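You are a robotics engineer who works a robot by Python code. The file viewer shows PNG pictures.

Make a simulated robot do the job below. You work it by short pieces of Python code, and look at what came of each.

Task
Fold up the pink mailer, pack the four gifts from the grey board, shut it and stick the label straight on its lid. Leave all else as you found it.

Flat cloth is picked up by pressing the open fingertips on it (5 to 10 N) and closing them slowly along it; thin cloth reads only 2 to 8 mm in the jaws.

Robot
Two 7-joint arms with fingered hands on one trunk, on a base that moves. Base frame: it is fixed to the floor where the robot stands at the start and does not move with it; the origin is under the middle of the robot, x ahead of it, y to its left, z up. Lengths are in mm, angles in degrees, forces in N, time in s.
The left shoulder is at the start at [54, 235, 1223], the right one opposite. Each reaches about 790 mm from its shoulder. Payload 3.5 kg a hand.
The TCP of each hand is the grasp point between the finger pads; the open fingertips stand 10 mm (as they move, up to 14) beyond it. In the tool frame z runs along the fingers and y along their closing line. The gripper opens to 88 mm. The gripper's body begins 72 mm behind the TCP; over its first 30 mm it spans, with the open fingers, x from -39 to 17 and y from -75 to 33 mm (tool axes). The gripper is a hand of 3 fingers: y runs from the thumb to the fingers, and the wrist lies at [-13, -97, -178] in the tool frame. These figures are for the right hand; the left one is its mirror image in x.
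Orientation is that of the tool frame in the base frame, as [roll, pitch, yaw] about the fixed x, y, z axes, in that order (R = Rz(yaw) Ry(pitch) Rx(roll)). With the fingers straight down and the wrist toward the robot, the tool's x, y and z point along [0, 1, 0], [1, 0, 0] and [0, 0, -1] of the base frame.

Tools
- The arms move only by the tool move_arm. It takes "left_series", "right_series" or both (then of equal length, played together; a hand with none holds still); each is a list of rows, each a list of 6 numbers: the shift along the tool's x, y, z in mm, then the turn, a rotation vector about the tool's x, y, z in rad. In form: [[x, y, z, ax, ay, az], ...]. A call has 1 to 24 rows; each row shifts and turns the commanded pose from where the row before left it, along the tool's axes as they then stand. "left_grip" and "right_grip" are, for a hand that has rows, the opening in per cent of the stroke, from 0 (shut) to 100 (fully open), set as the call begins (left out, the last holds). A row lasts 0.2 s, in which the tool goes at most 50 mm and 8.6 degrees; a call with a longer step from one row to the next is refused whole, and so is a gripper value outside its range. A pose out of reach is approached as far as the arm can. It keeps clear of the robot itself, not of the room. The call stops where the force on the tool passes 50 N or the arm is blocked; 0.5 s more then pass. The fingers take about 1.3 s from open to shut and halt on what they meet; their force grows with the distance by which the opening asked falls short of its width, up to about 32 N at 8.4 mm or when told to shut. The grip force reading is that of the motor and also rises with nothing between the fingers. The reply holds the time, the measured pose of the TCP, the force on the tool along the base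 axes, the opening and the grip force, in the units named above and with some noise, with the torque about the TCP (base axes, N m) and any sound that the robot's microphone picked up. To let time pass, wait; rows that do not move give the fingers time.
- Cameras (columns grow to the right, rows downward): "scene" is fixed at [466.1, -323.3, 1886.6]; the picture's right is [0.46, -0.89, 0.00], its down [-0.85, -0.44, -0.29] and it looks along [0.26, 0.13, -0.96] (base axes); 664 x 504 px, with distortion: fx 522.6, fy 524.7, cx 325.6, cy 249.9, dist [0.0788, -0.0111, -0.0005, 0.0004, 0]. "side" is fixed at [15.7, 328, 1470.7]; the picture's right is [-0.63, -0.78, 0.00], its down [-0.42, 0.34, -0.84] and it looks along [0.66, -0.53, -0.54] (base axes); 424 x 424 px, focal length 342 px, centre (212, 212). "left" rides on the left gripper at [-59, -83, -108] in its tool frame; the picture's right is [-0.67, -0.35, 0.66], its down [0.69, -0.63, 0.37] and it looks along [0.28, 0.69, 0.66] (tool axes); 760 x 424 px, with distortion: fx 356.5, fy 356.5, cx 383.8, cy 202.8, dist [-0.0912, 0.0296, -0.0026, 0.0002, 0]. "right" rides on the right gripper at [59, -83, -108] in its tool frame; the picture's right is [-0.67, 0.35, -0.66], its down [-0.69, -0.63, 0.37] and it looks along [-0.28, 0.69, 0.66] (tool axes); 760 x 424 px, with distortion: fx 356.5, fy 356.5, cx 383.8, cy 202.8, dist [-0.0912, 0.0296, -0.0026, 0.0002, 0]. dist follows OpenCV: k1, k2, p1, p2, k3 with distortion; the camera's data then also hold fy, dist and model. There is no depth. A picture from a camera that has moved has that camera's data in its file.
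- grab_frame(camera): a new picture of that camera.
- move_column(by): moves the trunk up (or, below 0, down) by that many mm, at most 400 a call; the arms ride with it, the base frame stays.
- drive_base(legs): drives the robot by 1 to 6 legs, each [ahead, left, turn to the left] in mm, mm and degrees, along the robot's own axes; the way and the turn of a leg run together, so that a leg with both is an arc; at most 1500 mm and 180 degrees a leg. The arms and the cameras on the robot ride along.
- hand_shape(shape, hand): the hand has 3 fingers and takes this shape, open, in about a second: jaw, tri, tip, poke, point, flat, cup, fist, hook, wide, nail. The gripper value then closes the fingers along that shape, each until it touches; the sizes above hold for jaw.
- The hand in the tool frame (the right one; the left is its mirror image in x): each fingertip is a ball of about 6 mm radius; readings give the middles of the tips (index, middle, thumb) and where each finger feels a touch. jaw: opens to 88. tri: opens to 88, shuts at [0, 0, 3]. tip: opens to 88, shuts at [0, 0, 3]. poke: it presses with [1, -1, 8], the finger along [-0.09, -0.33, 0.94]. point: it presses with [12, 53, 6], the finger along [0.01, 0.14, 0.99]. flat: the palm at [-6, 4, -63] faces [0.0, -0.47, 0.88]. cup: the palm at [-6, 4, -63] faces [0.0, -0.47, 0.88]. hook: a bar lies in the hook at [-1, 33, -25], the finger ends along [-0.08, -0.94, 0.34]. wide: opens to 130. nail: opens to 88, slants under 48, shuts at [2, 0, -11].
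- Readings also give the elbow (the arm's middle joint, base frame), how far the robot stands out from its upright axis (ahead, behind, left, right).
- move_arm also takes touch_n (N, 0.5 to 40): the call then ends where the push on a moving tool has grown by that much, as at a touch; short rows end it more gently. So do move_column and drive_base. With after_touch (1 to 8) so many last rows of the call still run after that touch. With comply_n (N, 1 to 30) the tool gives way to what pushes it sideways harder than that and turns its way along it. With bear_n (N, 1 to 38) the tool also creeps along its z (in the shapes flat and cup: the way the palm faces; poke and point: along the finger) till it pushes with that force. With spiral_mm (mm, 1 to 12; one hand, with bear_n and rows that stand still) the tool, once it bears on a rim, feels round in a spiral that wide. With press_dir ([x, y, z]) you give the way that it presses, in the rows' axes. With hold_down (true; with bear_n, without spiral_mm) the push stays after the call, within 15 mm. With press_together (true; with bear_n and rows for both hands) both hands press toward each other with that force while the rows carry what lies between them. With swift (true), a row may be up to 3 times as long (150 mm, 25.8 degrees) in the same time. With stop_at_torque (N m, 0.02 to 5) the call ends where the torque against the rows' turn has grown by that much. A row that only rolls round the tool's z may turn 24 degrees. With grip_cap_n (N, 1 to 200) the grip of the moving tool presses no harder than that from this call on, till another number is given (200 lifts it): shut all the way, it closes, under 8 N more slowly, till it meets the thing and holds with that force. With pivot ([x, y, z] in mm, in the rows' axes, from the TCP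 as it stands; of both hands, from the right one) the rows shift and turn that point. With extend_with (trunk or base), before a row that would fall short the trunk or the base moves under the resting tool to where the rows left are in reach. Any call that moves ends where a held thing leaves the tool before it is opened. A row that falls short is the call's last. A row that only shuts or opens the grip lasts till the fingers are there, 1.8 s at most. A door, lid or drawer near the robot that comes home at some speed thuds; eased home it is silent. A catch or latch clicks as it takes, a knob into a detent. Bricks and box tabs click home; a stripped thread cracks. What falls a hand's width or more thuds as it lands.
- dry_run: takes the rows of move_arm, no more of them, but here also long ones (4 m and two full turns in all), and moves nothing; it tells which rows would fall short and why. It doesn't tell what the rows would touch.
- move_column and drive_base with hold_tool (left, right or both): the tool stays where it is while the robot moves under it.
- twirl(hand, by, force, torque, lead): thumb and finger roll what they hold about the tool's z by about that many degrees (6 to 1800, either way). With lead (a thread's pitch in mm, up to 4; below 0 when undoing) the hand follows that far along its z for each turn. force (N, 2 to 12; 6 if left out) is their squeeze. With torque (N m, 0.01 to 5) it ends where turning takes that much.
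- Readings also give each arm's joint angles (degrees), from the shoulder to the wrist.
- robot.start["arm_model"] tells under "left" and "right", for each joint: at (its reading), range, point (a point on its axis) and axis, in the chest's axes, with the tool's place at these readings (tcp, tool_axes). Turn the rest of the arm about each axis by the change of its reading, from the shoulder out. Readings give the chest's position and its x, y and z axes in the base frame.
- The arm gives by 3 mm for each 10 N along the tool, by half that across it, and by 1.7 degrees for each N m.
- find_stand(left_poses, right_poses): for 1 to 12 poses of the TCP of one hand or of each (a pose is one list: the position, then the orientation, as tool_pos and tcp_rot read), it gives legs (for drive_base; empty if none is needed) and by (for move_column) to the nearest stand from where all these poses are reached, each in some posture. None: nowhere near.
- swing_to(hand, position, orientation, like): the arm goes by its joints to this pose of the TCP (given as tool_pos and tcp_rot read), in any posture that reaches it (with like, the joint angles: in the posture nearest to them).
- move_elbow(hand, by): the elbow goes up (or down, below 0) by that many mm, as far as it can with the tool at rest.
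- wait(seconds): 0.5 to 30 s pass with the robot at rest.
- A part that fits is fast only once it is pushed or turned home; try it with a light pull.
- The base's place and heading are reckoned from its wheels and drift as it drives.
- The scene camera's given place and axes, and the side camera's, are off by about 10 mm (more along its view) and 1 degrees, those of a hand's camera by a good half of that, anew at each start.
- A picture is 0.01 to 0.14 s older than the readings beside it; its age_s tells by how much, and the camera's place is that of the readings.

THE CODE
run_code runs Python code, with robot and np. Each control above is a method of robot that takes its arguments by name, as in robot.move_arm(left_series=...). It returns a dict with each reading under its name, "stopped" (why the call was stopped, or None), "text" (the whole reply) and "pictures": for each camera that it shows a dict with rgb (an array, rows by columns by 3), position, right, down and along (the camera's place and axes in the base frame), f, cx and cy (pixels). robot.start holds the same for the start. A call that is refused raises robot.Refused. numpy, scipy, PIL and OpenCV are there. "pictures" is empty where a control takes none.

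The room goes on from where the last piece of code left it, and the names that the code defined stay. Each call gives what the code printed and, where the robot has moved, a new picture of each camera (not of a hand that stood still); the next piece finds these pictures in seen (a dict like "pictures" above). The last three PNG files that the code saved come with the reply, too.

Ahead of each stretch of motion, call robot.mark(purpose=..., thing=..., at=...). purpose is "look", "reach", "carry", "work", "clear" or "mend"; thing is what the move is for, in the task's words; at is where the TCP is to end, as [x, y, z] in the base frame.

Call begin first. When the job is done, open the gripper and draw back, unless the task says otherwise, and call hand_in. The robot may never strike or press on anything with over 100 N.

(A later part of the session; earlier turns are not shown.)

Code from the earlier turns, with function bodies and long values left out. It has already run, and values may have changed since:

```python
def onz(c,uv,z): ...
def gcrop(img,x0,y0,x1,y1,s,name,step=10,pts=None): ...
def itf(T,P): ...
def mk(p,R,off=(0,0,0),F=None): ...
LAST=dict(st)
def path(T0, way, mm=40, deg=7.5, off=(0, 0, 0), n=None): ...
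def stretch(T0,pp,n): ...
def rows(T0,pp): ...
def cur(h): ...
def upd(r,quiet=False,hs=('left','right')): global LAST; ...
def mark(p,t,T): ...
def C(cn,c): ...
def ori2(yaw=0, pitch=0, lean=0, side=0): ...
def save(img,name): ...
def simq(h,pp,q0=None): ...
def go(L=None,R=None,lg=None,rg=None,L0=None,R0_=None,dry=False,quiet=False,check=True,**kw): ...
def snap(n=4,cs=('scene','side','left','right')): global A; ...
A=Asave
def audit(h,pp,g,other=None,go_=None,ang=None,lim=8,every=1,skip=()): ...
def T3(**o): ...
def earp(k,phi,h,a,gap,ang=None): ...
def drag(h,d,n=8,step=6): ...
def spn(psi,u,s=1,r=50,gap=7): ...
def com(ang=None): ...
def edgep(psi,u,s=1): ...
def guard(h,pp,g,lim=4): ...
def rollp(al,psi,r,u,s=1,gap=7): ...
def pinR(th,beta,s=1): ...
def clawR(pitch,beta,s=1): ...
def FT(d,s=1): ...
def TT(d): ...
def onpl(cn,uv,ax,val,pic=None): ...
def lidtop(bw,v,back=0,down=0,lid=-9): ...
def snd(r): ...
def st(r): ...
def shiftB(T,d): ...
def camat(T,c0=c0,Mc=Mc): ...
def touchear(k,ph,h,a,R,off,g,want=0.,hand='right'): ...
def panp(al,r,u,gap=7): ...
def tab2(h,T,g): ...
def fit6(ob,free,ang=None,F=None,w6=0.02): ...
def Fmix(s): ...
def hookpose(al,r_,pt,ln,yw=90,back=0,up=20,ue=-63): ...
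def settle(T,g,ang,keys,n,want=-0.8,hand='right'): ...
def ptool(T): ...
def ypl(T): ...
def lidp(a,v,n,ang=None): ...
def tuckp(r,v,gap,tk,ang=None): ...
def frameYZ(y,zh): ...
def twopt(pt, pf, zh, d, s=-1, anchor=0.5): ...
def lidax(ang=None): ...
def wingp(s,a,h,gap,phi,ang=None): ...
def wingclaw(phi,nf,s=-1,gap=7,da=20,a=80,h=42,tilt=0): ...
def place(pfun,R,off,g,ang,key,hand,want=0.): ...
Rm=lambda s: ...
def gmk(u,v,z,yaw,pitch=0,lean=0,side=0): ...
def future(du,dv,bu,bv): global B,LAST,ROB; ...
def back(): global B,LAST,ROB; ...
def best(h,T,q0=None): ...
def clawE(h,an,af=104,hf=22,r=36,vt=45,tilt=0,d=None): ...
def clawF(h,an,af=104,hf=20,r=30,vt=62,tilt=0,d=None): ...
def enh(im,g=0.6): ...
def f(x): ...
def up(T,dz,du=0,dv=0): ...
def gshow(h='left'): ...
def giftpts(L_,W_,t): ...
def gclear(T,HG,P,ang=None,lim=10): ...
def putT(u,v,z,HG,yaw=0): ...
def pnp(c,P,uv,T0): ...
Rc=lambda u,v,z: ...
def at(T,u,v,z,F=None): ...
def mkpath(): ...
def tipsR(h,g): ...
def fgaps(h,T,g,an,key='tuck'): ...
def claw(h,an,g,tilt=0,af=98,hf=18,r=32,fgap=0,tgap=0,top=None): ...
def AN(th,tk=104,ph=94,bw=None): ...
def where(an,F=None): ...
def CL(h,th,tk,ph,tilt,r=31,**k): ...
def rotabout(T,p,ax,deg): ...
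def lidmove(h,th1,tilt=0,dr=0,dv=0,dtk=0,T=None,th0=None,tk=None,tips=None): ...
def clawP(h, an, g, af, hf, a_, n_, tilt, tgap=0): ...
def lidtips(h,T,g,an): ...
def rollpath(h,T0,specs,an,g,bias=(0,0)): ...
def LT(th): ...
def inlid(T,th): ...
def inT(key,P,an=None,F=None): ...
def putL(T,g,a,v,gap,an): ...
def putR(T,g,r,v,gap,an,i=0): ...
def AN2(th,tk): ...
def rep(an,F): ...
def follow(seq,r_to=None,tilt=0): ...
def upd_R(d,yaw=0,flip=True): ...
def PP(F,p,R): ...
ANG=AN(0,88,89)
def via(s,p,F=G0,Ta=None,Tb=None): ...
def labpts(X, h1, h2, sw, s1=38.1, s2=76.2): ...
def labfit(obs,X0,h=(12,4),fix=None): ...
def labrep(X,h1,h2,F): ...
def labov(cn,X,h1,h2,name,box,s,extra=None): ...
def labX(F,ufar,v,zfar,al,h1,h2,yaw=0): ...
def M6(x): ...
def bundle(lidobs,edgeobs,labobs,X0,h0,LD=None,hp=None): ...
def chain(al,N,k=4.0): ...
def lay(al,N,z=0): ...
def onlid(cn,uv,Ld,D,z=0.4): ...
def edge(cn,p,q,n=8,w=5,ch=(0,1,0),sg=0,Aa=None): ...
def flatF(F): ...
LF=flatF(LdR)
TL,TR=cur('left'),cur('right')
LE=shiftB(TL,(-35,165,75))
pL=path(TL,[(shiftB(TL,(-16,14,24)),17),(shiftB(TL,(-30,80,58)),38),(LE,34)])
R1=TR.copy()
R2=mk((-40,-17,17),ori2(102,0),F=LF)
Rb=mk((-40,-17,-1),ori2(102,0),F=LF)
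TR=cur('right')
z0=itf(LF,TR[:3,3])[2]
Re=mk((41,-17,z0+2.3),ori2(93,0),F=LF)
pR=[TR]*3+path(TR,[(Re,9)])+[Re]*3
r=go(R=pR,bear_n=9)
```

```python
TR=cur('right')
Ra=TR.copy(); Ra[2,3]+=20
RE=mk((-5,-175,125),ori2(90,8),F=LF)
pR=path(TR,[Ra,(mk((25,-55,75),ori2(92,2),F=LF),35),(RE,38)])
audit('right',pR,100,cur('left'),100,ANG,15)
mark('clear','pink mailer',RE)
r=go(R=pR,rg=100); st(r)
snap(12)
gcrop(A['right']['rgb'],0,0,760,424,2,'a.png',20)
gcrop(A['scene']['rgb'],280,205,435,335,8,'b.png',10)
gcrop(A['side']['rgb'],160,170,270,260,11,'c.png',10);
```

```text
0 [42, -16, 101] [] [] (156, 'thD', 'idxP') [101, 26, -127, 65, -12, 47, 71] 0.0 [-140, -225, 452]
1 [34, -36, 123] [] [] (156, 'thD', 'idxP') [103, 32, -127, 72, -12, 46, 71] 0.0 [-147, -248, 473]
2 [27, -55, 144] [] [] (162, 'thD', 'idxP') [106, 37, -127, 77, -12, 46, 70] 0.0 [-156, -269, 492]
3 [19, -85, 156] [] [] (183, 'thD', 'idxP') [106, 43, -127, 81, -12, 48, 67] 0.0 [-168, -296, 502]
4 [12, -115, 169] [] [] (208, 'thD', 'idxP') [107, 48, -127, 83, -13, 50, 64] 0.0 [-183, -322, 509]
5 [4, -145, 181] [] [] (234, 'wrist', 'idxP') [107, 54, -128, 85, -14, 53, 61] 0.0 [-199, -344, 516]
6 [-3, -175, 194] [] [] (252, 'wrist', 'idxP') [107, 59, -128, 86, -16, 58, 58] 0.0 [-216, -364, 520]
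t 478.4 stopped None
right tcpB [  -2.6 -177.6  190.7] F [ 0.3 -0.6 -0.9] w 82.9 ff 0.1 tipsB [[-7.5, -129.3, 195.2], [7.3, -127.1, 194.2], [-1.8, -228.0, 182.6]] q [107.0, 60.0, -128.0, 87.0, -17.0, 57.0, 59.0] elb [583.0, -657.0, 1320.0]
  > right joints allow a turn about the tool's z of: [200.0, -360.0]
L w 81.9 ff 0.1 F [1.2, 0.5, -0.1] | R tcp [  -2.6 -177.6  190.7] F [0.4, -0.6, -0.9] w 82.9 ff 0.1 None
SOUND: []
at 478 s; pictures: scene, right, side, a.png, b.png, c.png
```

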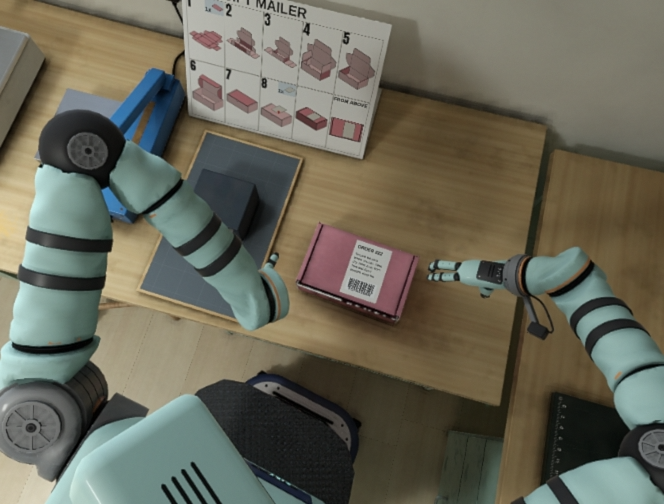

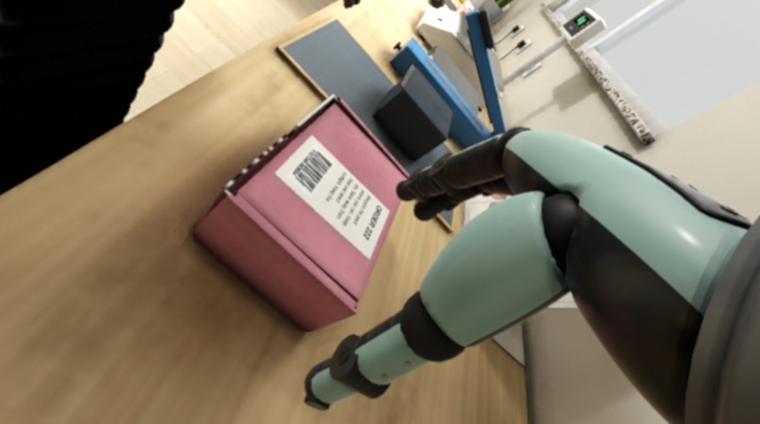

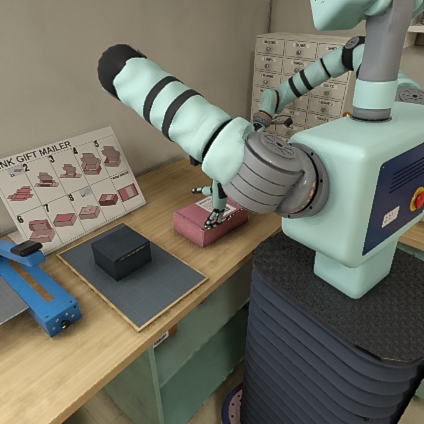

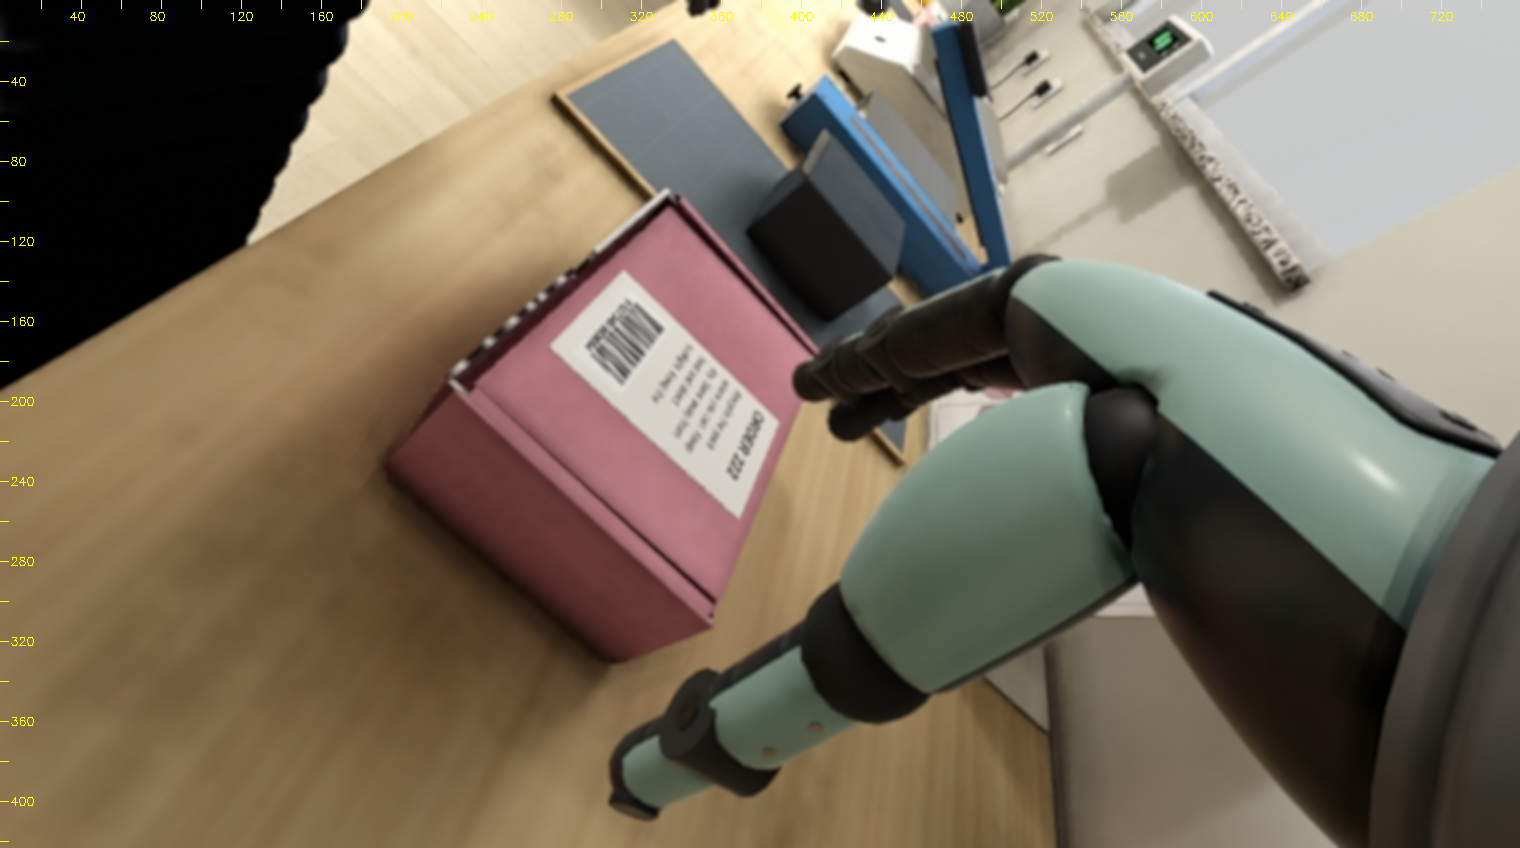

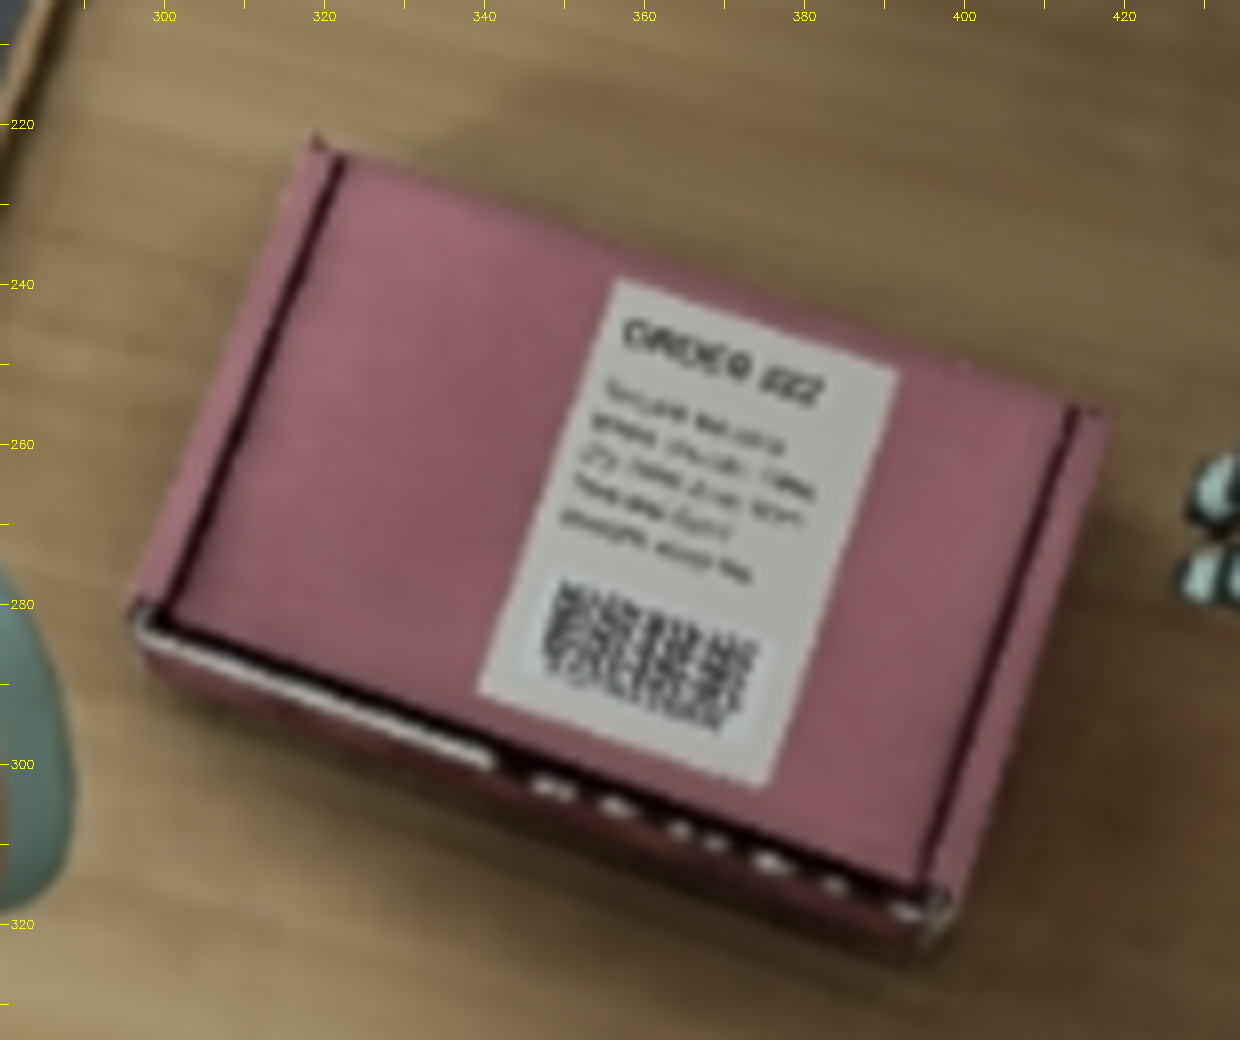

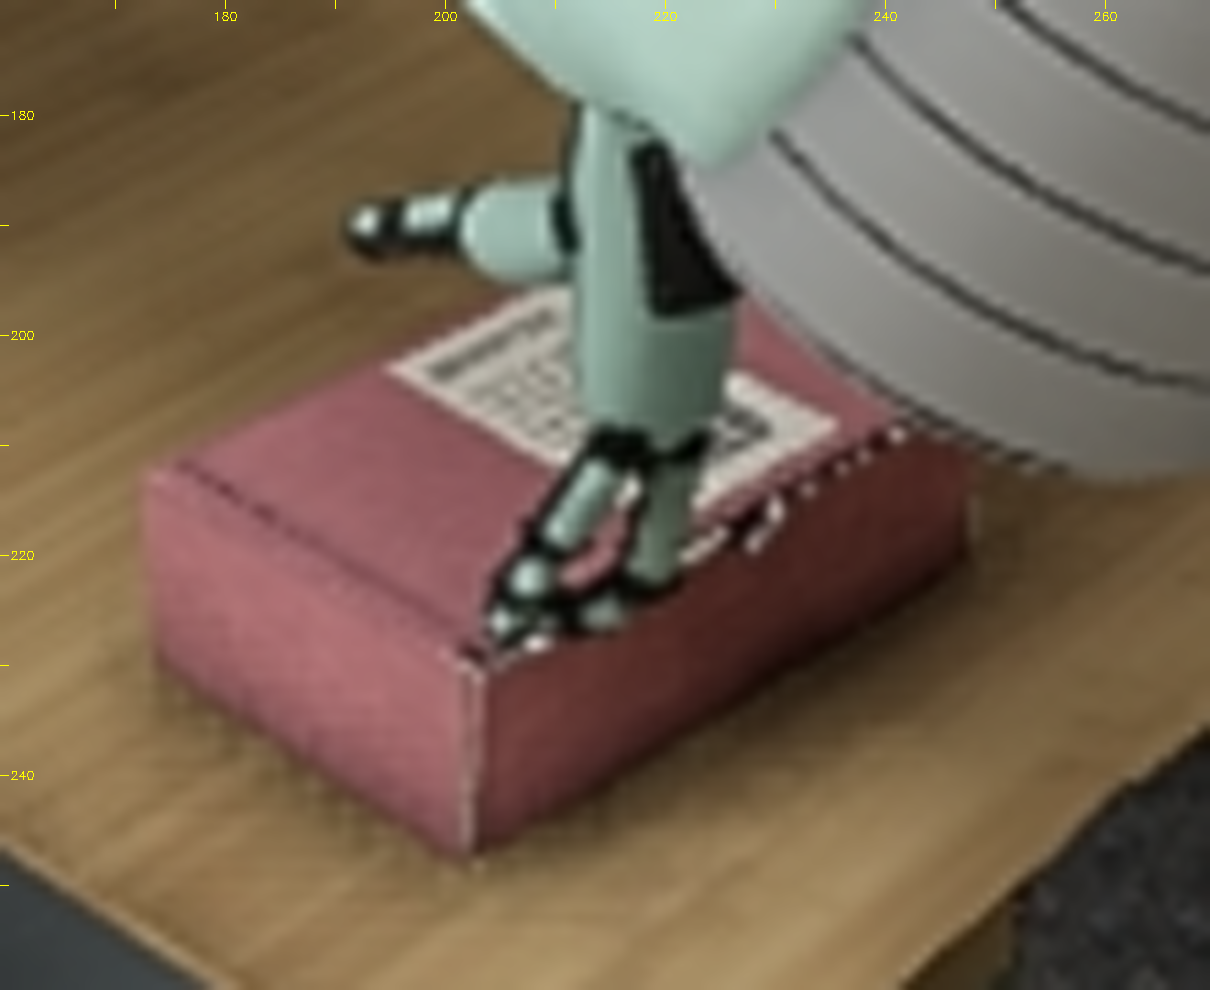

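```python
Ab=A; r=upd(robot.wait(seconds=6),True); snd(r); snap(12)
print('change in 6 s',np.abs(A['scene']['rgb'][215:325,290:425].astype(float)-Ab['scene']['rgb'][215:325,290:425]).mean().round(2),np.abs(A['right']['rgb'][90:330,190:410].astype(float)-Ab['right']['rgb'][90:330,190:410]).mean().round(2))
cs=C('scene',A['scene'])
E={'lab_left':edge('scene',(355.5,242),(340.3,288),12,3,ch=(-.5,1,0)),'lab_right':edge('scene',(391,254),(376,300),12,3,ch=(-.5,1,0)),'lab_far':edge('scene',(359,240),(389,250),10,2.5,ch=(-.5,1,0)),'lab_front':edge('scene',(342,292),(372,302),10,2,ch=(-.5,1,0)),
'lid_left':edge('scene',(322,227),(302.3,279),12,2,ch=(1,0,0),sg=-1),'lid_right':edge('scene',(412,258),(394.3,312),12,2,ch=(1,0,0),sg=1),'lid_front':edge('scene',(305,283),(390,313.3),14,2.5,ch=(1,0,0),sg=-1),'lid_back':edge('scene',(327,225),(408,253),14,3,ch=(1,-1,0))}
for k,v in E.items():
    P=itf(LF,onz(cs,v,870)); along=0 if k.endswith(('left','right')) else 1; c=np.polyfit(P[:,along],P[:,1-along],1)
    print(k,'yaw',round(np.degrees(np.arctan(c[0]))*(1 if along==0 else -1),2),'at',round(np.polyval(c,0 if along==0 else -15),1))
save(np.hstack([robot.start['pictures']['scene']['rgb'],A['scene']['rgb']]),'a.png')
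save(np.hstack([robot.start['pictures']['side']['rgb'],A['side']['rgb']]),'b.png')
gcrop(A['right']['rgb'],180,80,430,345,5,'c.png',10);
```

```text
SOUND: []
change in 6 s 0.28 2.71
lab_left yaw 0.75 at 24.9
lab_right yaw 0.57 at -51.1
lab_far yaw 0.51 at 54.2
lab_front yaw 1.03 at -60.8
lid_left yaw 0.07 at 101.1
lid_right yaw -0.48 at -92.4
lid_front yaw -0.27 at -69.8
lid_back yaw -0.07 at 62.3
at 484 s; pictures: scene, side, a.png, b.png, c.png
```

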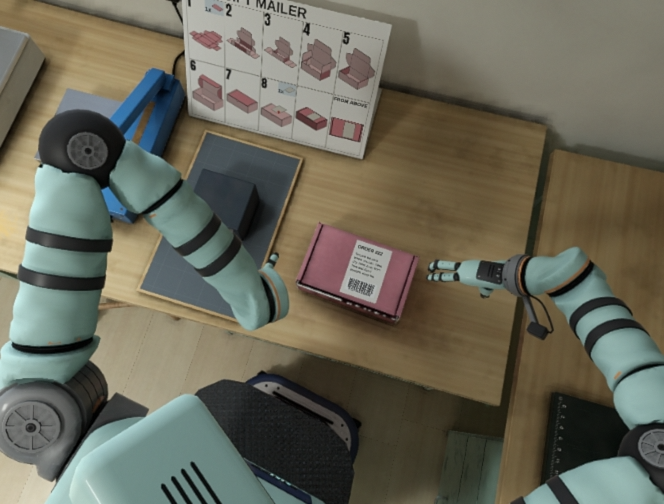

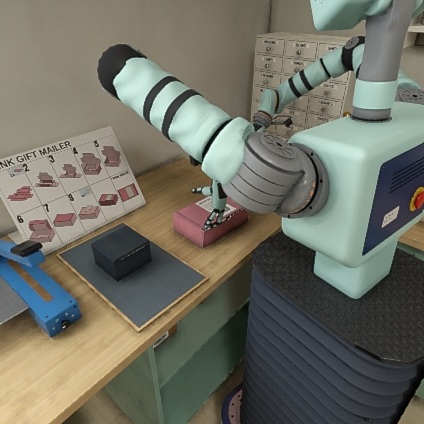

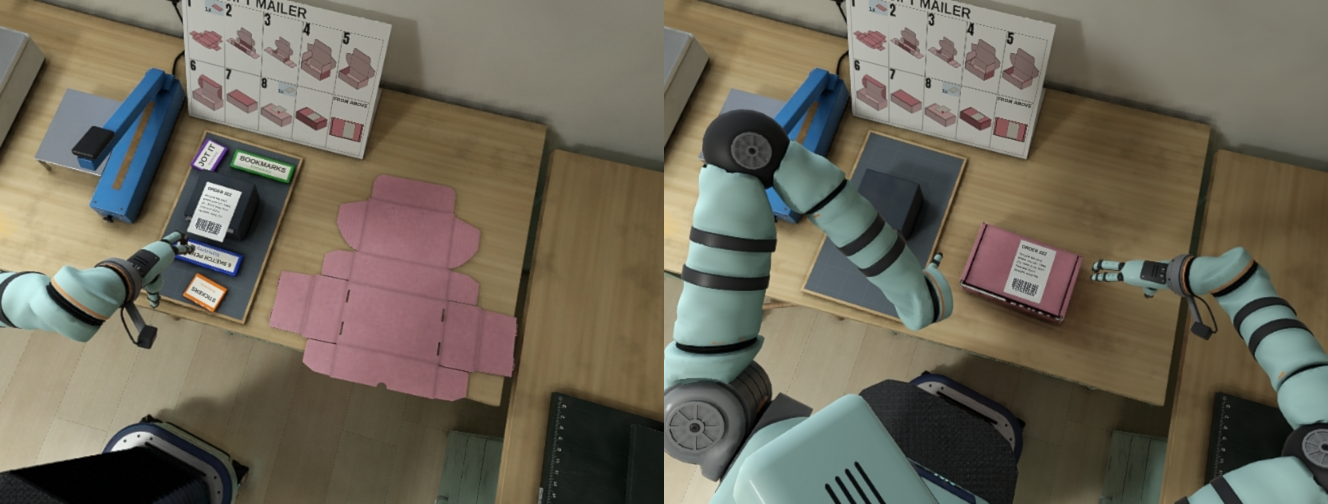

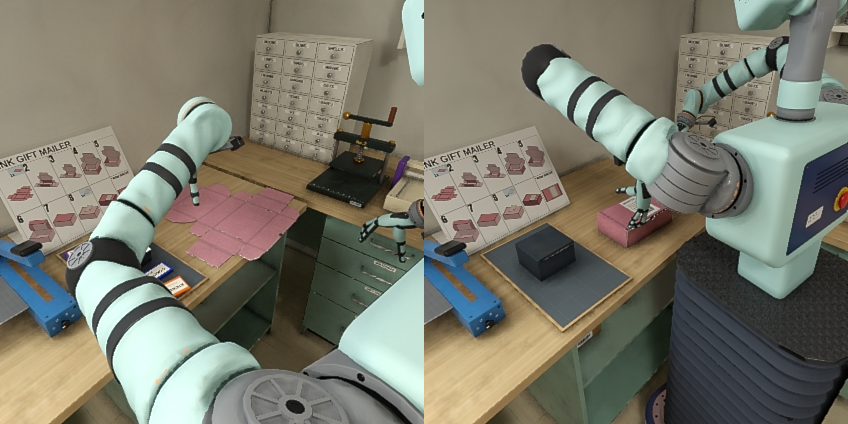

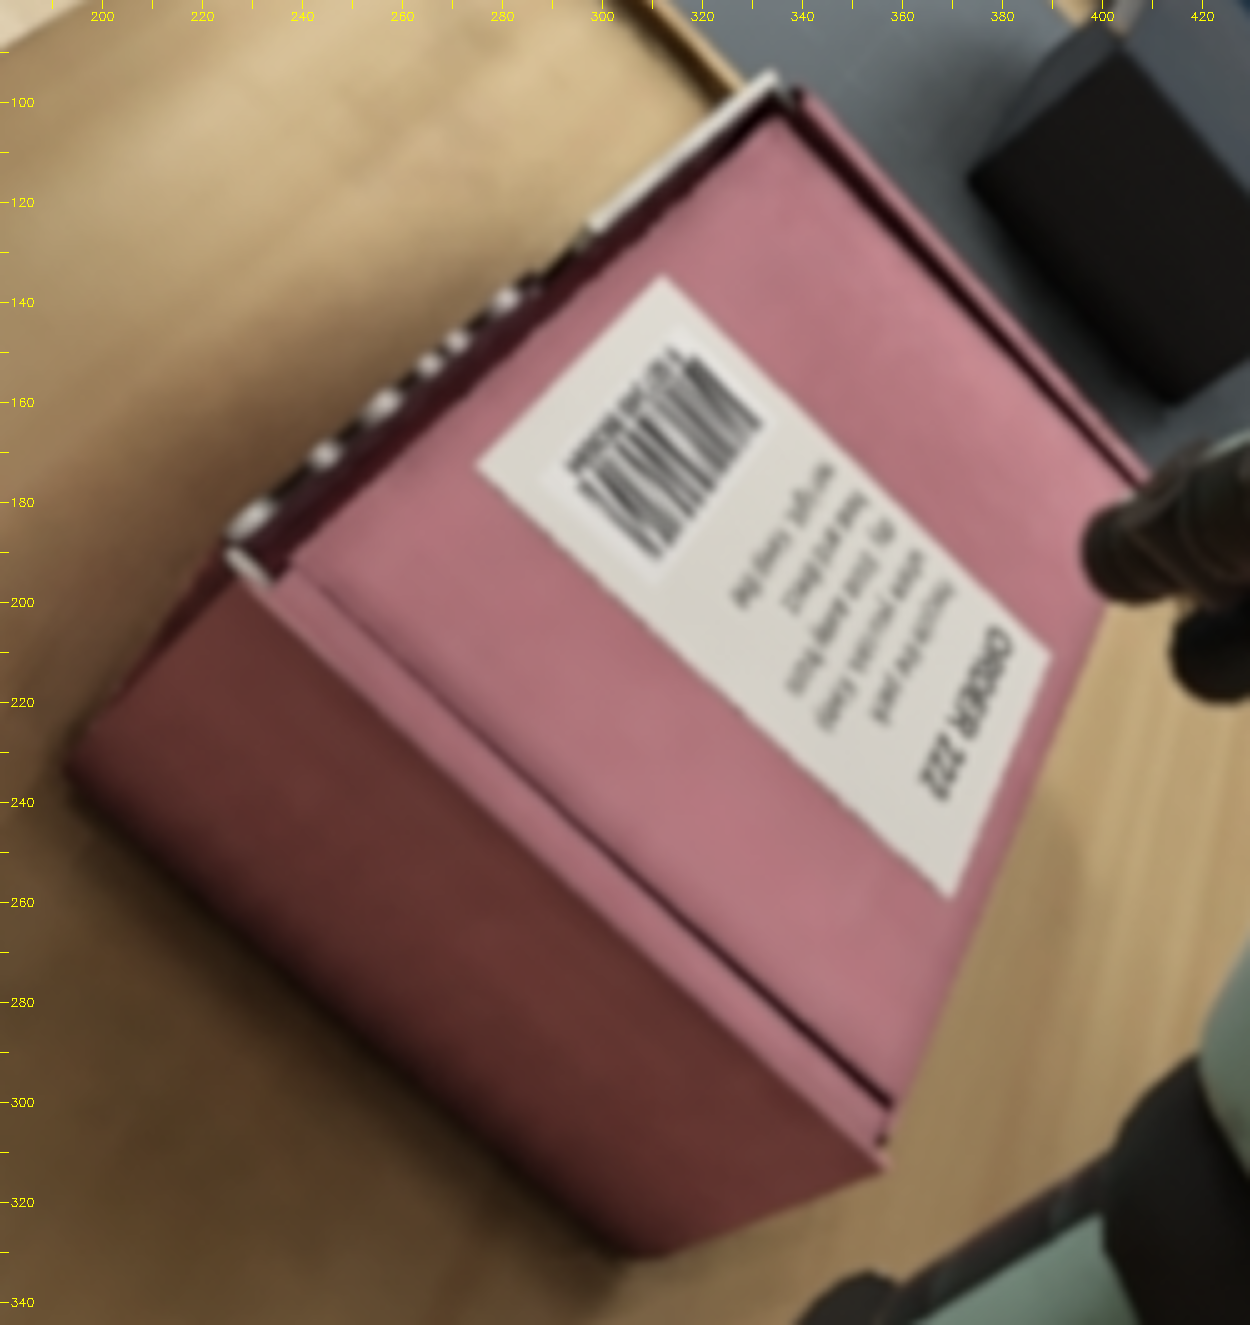

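Request:
hand_in()

```text
Handed in.
```

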